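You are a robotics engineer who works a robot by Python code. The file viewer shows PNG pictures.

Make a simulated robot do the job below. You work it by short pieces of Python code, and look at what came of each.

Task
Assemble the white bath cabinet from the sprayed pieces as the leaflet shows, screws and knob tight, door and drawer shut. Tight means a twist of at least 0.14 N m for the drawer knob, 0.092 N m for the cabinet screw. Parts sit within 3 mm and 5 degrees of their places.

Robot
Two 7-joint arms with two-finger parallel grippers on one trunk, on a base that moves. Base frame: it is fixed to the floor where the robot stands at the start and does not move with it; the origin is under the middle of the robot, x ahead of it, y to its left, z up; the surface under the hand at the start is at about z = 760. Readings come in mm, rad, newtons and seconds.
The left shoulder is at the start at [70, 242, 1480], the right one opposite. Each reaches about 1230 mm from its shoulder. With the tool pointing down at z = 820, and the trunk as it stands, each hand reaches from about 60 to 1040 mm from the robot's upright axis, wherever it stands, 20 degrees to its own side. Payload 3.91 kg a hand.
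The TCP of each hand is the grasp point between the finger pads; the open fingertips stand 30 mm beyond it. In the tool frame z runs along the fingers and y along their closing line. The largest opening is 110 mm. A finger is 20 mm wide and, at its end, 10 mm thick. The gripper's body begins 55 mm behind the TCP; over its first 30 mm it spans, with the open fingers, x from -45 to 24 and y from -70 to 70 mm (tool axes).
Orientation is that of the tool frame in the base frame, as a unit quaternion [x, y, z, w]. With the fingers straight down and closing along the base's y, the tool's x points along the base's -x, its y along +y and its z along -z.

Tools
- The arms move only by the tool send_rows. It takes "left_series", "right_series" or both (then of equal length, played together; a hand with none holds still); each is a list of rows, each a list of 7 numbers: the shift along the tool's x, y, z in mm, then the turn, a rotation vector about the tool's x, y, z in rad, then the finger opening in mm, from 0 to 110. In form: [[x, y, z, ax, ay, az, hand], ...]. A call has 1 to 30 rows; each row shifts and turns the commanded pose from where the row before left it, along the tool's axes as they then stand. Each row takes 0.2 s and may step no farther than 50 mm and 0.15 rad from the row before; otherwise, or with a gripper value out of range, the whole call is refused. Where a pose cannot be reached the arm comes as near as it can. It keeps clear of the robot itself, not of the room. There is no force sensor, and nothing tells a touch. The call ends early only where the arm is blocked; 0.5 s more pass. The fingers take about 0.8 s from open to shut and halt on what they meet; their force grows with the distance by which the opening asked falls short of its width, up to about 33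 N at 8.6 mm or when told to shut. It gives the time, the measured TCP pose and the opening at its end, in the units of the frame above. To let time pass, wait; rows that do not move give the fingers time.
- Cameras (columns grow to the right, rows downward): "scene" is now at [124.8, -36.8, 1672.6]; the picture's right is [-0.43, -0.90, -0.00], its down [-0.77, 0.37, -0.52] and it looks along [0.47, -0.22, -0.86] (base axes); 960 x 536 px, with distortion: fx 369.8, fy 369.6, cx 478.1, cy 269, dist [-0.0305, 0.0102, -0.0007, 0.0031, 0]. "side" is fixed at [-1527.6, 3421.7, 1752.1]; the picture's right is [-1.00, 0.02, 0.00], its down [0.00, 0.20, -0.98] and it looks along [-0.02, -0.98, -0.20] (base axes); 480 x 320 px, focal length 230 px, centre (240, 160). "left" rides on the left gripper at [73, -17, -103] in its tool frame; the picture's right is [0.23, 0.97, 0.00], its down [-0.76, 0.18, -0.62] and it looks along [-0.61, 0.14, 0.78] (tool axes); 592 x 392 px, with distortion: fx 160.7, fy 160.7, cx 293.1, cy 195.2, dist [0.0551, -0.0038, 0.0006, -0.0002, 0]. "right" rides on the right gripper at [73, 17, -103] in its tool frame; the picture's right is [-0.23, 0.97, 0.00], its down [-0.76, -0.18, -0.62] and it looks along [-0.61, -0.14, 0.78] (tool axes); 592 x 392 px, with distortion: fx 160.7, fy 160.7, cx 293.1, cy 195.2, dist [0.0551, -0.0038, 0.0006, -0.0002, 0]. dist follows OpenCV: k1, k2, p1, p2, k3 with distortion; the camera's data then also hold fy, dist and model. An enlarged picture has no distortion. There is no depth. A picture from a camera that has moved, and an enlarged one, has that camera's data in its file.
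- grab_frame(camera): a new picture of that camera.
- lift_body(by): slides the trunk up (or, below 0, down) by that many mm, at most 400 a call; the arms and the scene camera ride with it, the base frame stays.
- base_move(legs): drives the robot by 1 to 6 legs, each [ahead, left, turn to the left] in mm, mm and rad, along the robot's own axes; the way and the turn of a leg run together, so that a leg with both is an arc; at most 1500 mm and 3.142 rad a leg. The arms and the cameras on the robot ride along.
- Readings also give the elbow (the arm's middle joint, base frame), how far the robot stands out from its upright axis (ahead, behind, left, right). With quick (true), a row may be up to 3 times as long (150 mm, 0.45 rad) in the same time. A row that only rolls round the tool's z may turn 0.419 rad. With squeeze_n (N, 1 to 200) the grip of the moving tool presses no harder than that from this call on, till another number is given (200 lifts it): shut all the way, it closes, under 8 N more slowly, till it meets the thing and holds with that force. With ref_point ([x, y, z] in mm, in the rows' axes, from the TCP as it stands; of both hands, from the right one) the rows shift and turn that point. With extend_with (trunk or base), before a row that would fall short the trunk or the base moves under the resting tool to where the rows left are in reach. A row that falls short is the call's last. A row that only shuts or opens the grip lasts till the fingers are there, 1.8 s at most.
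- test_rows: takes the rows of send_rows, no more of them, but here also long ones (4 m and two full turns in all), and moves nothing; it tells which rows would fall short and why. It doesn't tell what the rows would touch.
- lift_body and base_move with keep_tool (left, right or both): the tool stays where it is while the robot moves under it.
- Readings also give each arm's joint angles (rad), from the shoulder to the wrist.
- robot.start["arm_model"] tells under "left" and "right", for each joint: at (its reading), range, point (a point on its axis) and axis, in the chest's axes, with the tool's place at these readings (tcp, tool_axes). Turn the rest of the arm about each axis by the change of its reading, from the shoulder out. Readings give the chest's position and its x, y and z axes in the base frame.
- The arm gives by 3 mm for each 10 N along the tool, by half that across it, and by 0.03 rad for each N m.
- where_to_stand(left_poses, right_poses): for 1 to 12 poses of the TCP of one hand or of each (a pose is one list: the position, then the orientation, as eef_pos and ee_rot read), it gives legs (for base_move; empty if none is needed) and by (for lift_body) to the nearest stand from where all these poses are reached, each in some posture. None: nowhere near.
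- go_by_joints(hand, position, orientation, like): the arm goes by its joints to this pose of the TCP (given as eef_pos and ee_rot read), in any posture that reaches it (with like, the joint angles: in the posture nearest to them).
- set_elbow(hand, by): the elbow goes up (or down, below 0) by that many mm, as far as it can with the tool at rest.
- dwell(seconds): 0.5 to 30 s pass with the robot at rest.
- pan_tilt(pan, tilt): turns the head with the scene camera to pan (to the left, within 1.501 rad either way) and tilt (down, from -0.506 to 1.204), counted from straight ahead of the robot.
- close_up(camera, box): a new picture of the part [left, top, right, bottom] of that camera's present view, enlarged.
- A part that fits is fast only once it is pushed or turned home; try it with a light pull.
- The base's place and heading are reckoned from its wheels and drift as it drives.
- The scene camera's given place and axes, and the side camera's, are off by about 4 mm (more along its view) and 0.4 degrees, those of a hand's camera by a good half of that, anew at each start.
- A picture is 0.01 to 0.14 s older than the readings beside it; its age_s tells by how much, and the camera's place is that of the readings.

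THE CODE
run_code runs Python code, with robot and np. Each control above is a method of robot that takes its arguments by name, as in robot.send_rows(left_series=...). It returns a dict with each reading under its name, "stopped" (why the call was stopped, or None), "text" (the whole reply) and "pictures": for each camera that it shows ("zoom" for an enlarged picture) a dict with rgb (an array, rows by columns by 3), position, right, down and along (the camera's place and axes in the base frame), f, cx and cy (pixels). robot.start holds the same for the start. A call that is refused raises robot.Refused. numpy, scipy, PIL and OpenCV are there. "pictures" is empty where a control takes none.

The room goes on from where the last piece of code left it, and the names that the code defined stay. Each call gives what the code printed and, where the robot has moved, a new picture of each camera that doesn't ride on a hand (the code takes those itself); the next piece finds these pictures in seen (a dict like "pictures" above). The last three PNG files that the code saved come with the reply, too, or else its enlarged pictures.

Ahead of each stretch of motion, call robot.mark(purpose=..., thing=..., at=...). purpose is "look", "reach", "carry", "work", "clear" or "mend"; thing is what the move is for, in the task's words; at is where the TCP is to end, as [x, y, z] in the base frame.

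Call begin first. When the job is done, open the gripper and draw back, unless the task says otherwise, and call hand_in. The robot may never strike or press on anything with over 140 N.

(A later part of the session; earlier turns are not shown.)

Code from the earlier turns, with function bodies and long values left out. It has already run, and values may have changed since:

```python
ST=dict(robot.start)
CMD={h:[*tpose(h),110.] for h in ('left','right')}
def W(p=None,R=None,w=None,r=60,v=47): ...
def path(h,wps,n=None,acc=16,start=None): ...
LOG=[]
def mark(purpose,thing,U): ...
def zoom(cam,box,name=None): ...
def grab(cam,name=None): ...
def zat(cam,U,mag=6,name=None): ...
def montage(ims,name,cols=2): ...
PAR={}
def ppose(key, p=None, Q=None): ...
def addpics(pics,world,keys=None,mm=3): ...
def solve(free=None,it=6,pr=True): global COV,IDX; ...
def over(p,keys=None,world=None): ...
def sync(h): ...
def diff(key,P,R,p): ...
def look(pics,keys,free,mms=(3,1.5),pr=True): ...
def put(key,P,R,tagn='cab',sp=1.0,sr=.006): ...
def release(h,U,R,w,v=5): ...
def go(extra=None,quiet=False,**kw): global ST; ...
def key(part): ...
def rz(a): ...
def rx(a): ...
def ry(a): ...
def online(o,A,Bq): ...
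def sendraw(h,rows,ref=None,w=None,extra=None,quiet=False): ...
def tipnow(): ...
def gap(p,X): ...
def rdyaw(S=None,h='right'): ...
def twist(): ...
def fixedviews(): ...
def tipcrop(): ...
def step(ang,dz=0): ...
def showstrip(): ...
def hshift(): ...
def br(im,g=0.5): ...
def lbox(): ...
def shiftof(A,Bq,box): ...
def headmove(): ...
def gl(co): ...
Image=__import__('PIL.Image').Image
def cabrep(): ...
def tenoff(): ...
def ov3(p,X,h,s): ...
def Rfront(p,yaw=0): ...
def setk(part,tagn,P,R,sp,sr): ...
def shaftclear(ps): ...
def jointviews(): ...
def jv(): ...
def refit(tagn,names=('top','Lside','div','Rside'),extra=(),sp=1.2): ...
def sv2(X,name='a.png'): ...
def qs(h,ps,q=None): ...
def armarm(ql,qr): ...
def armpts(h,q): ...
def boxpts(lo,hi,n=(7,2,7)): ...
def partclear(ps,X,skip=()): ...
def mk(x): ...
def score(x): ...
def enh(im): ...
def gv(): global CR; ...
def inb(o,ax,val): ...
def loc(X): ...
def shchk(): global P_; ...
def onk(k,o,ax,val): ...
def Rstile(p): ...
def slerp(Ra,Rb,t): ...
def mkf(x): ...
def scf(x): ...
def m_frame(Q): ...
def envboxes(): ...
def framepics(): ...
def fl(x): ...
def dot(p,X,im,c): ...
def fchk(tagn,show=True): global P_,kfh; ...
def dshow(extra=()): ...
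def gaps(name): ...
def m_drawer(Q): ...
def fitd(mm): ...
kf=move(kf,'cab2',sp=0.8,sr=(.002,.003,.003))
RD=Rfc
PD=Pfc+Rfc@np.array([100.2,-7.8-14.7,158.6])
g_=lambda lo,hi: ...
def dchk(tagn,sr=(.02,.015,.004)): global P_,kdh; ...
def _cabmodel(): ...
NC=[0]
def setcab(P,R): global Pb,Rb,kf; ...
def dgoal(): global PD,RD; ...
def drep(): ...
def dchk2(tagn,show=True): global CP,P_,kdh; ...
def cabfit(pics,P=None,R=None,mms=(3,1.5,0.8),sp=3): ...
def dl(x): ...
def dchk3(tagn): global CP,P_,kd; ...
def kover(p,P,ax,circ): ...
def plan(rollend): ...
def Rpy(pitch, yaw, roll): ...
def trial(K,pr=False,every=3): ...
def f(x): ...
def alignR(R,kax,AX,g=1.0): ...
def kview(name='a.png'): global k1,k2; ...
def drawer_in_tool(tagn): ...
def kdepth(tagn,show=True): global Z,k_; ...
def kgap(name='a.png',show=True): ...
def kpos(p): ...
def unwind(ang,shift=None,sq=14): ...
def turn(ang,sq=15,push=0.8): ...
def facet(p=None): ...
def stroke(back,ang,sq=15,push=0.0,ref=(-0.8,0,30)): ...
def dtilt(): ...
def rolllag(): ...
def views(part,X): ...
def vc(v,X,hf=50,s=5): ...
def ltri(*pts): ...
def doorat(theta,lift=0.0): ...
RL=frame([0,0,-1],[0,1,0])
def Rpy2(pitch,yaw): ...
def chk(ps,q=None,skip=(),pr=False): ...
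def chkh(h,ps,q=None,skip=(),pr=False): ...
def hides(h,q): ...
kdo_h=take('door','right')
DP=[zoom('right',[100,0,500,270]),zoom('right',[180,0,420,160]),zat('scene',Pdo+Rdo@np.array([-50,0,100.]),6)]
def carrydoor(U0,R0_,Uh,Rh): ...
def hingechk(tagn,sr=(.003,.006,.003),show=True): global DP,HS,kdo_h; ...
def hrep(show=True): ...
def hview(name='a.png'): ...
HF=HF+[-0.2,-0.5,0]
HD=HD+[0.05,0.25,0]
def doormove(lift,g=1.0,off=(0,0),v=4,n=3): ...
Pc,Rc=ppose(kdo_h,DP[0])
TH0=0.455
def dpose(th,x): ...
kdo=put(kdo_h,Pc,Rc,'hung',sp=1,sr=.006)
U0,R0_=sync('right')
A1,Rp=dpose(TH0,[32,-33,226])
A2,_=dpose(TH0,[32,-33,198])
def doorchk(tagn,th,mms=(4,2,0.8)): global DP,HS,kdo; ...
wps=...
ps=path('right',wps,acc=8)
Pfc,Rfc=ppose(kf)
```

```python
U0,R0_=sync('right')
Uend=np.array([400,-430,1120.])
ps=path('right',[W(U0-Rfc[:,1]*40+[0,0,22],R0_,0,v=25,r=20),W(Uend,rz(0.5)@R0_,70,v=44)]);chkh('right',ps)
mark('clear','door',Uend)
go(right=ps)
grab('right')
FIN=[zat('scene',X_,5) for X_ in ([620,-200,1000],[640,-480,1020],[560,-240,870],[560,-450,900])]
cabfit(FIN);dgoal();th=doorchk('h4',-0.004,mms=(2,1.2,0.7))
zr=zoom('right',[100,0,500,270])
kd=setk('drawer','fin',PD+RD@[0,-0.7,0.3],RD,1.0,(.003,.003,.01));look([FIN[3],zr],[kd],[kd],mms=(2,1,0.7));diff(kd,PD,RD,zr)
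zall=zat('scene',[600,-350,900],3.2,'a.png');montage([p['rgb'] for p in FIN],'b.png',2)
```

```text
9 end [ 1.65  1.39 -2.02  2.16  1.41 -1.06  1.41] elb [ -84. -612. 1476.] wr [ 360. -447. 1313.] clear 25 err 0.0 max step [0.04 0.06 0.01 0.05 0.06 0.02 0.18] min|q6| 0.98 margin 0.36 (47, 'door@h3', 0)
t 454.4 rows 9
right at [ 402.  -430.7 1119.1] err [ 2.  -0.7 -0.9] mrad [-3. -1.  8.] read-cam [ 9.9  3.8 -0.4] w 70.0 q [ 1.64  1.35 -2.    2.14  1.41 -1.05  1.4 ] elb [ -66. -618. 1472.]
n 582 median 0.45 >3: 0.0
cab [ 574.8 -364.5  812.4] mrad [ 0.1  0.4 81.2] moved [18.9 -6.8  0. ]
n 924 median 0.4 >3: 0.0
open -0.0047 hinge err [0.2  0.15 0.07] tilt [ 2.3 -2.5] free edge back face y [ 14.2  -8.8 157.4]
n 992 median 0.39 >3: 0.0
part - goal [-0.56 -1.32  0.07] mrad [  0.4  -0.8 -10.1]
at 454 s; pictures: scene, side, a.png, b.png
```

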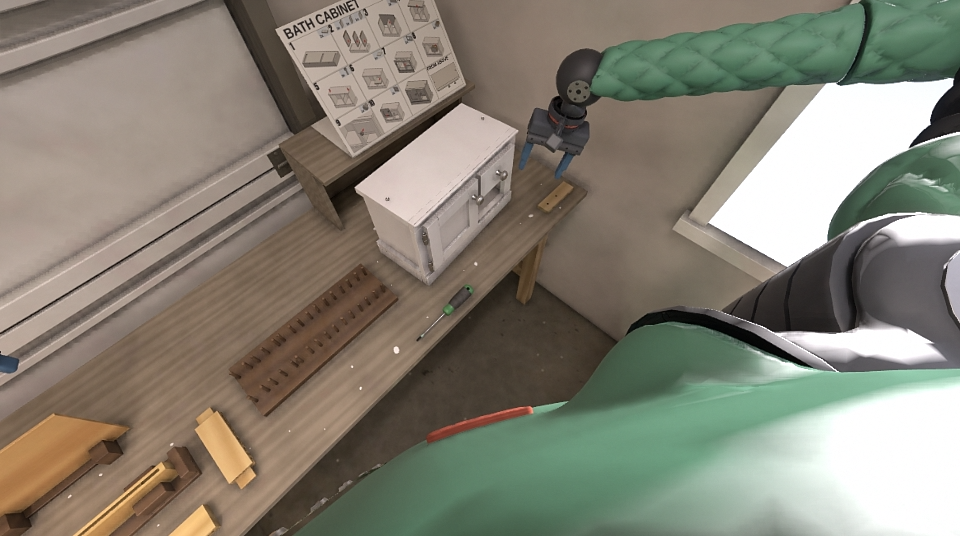

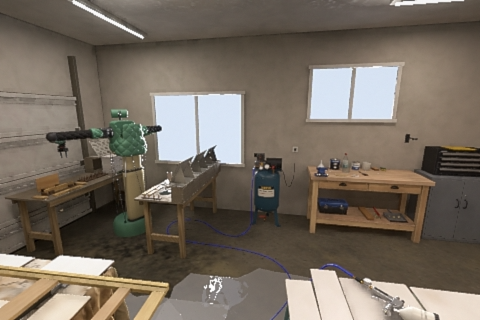

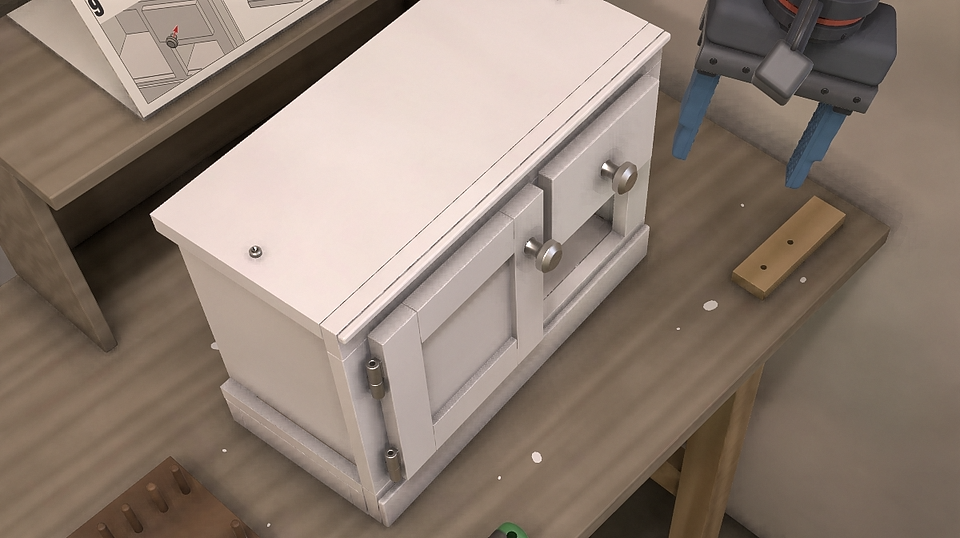

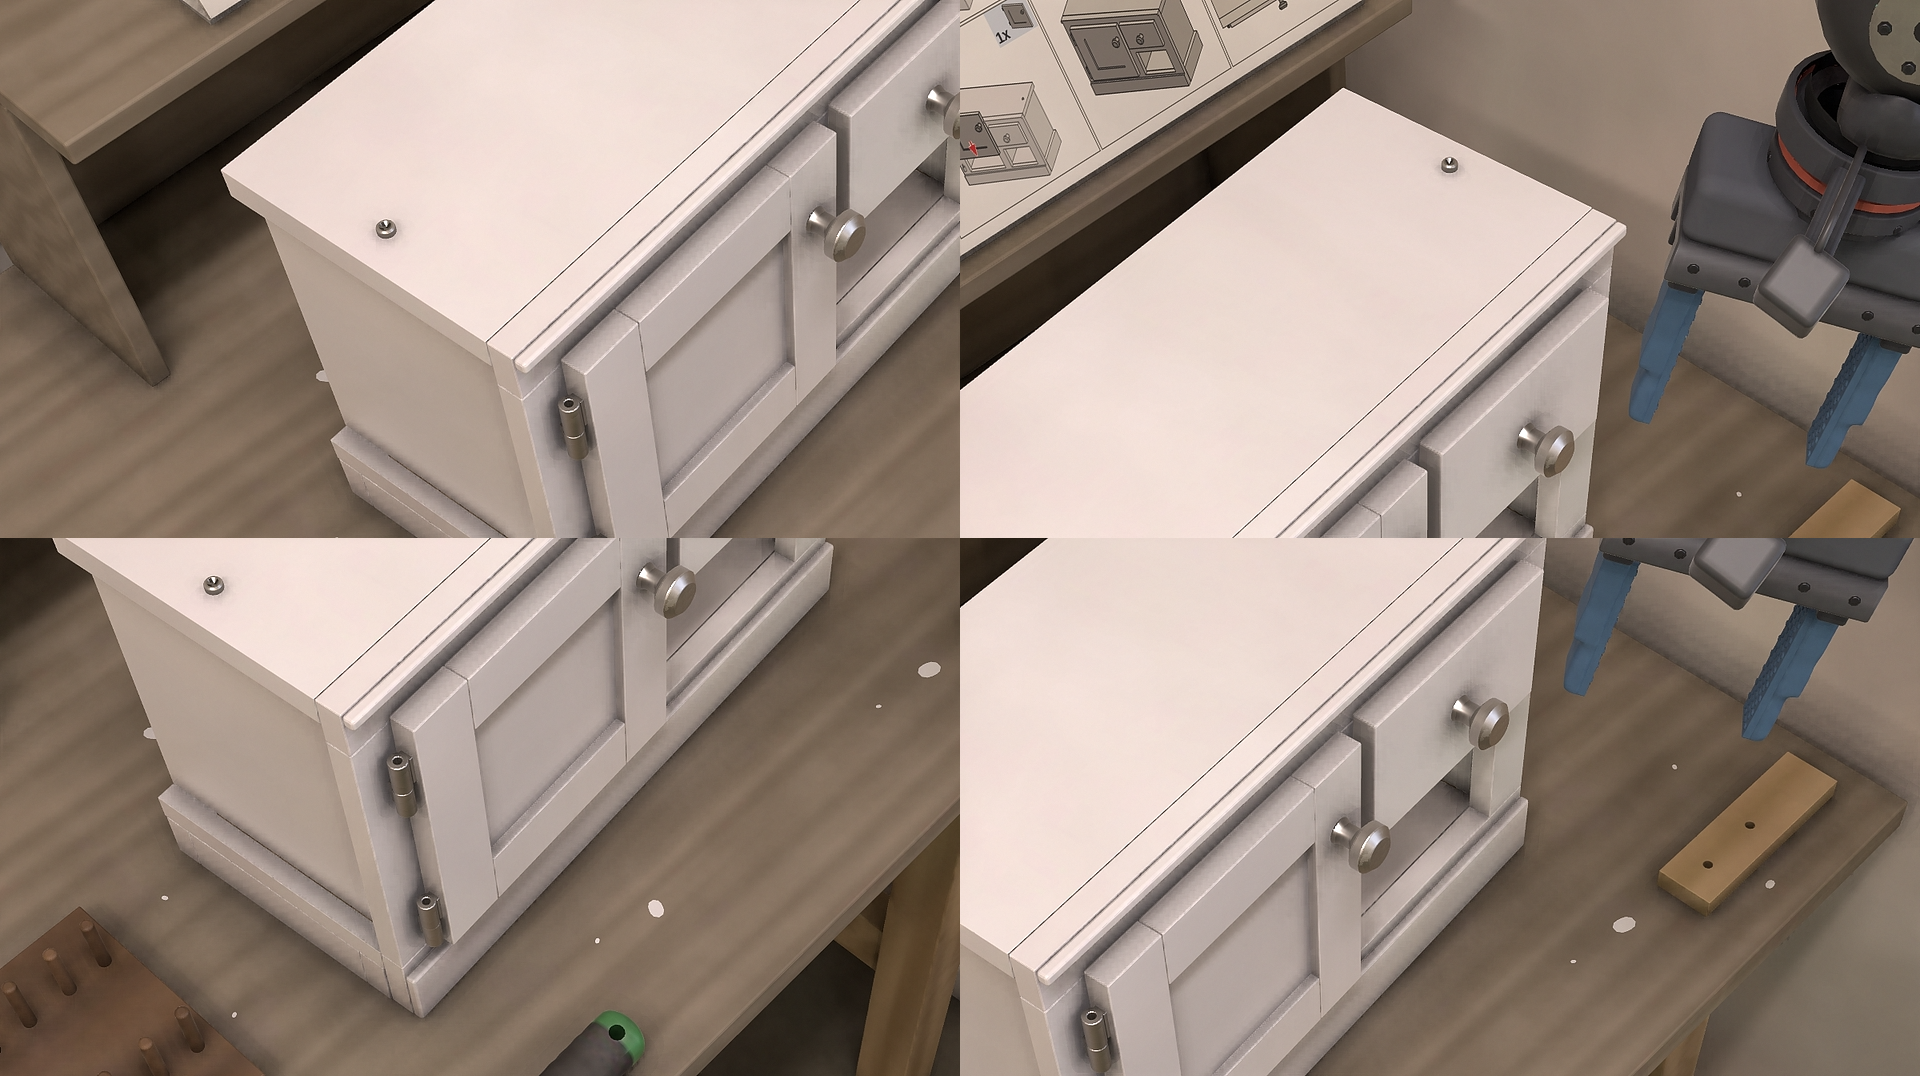

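```python
l1=zoom('scene',[300,0,480,160])
zr2=zat('right',dl([0,0,60]),3);zr3=zat('right',Pfc+Rfc@np.array([-60,-20,200.]),3)
Image.fromarray(l1['rgb']).save('a.png');montage([zr2['rgb'],zr3['rgb']],'b.png',2)
refit('fin',sp=1.0);print(ST['left_width'],ST['right_width'])
```

```text
n 1253 median 0.34 >3: 0.0
Lside [-0.5  0.3 -0.8] mrad [ 1.1  0.2 -1.1]
div [-0.5  0.2 -0.4] mrad [-3.  -0.9 -5.4]
Rside [-0.1 -0.9  0.3] mrad [-2.9 -0.6 -1.4]
back [ 0.  -0.   0.1] mrad [ 0.  0. -0.]
top [-0.4 -0.4  0.3] mrad [0.4 1.5 6.3]
Lside tenon ends vs slot [array([ 1.1,  0.4, -1.3]), array([ 1.1, -0.5, -1.1])]
div tenon ends vs slot [array([-0.3,  1.1, -0.8]), array([-0.4, -0.3, -0.5])]
Rside tenon ends vs slot [array([-0.9, -0. , -0. ]), array([-0.9, -0.9,  0.2])]
41.6 70.0
at 454 s; pictures: a.png, b.png
```

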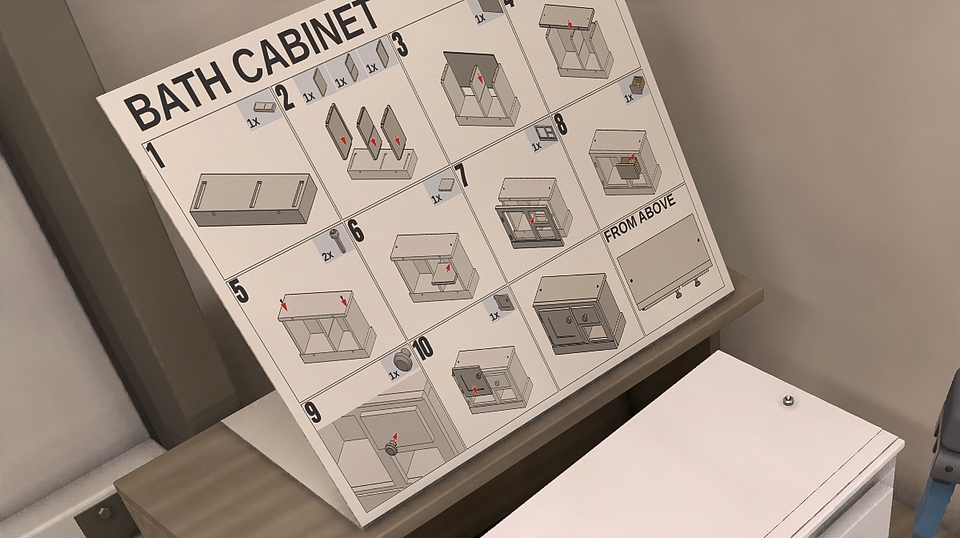

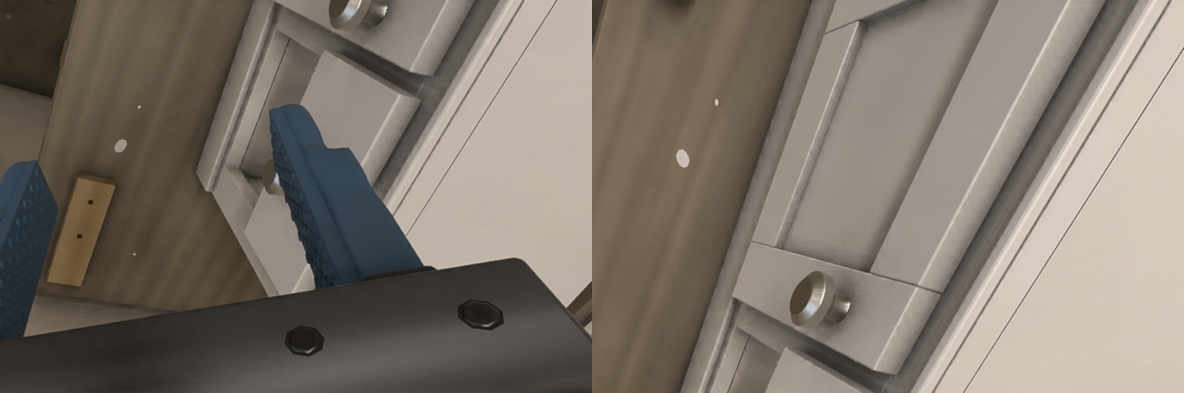

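Request:
hand_in()

```text
Handed in.
```

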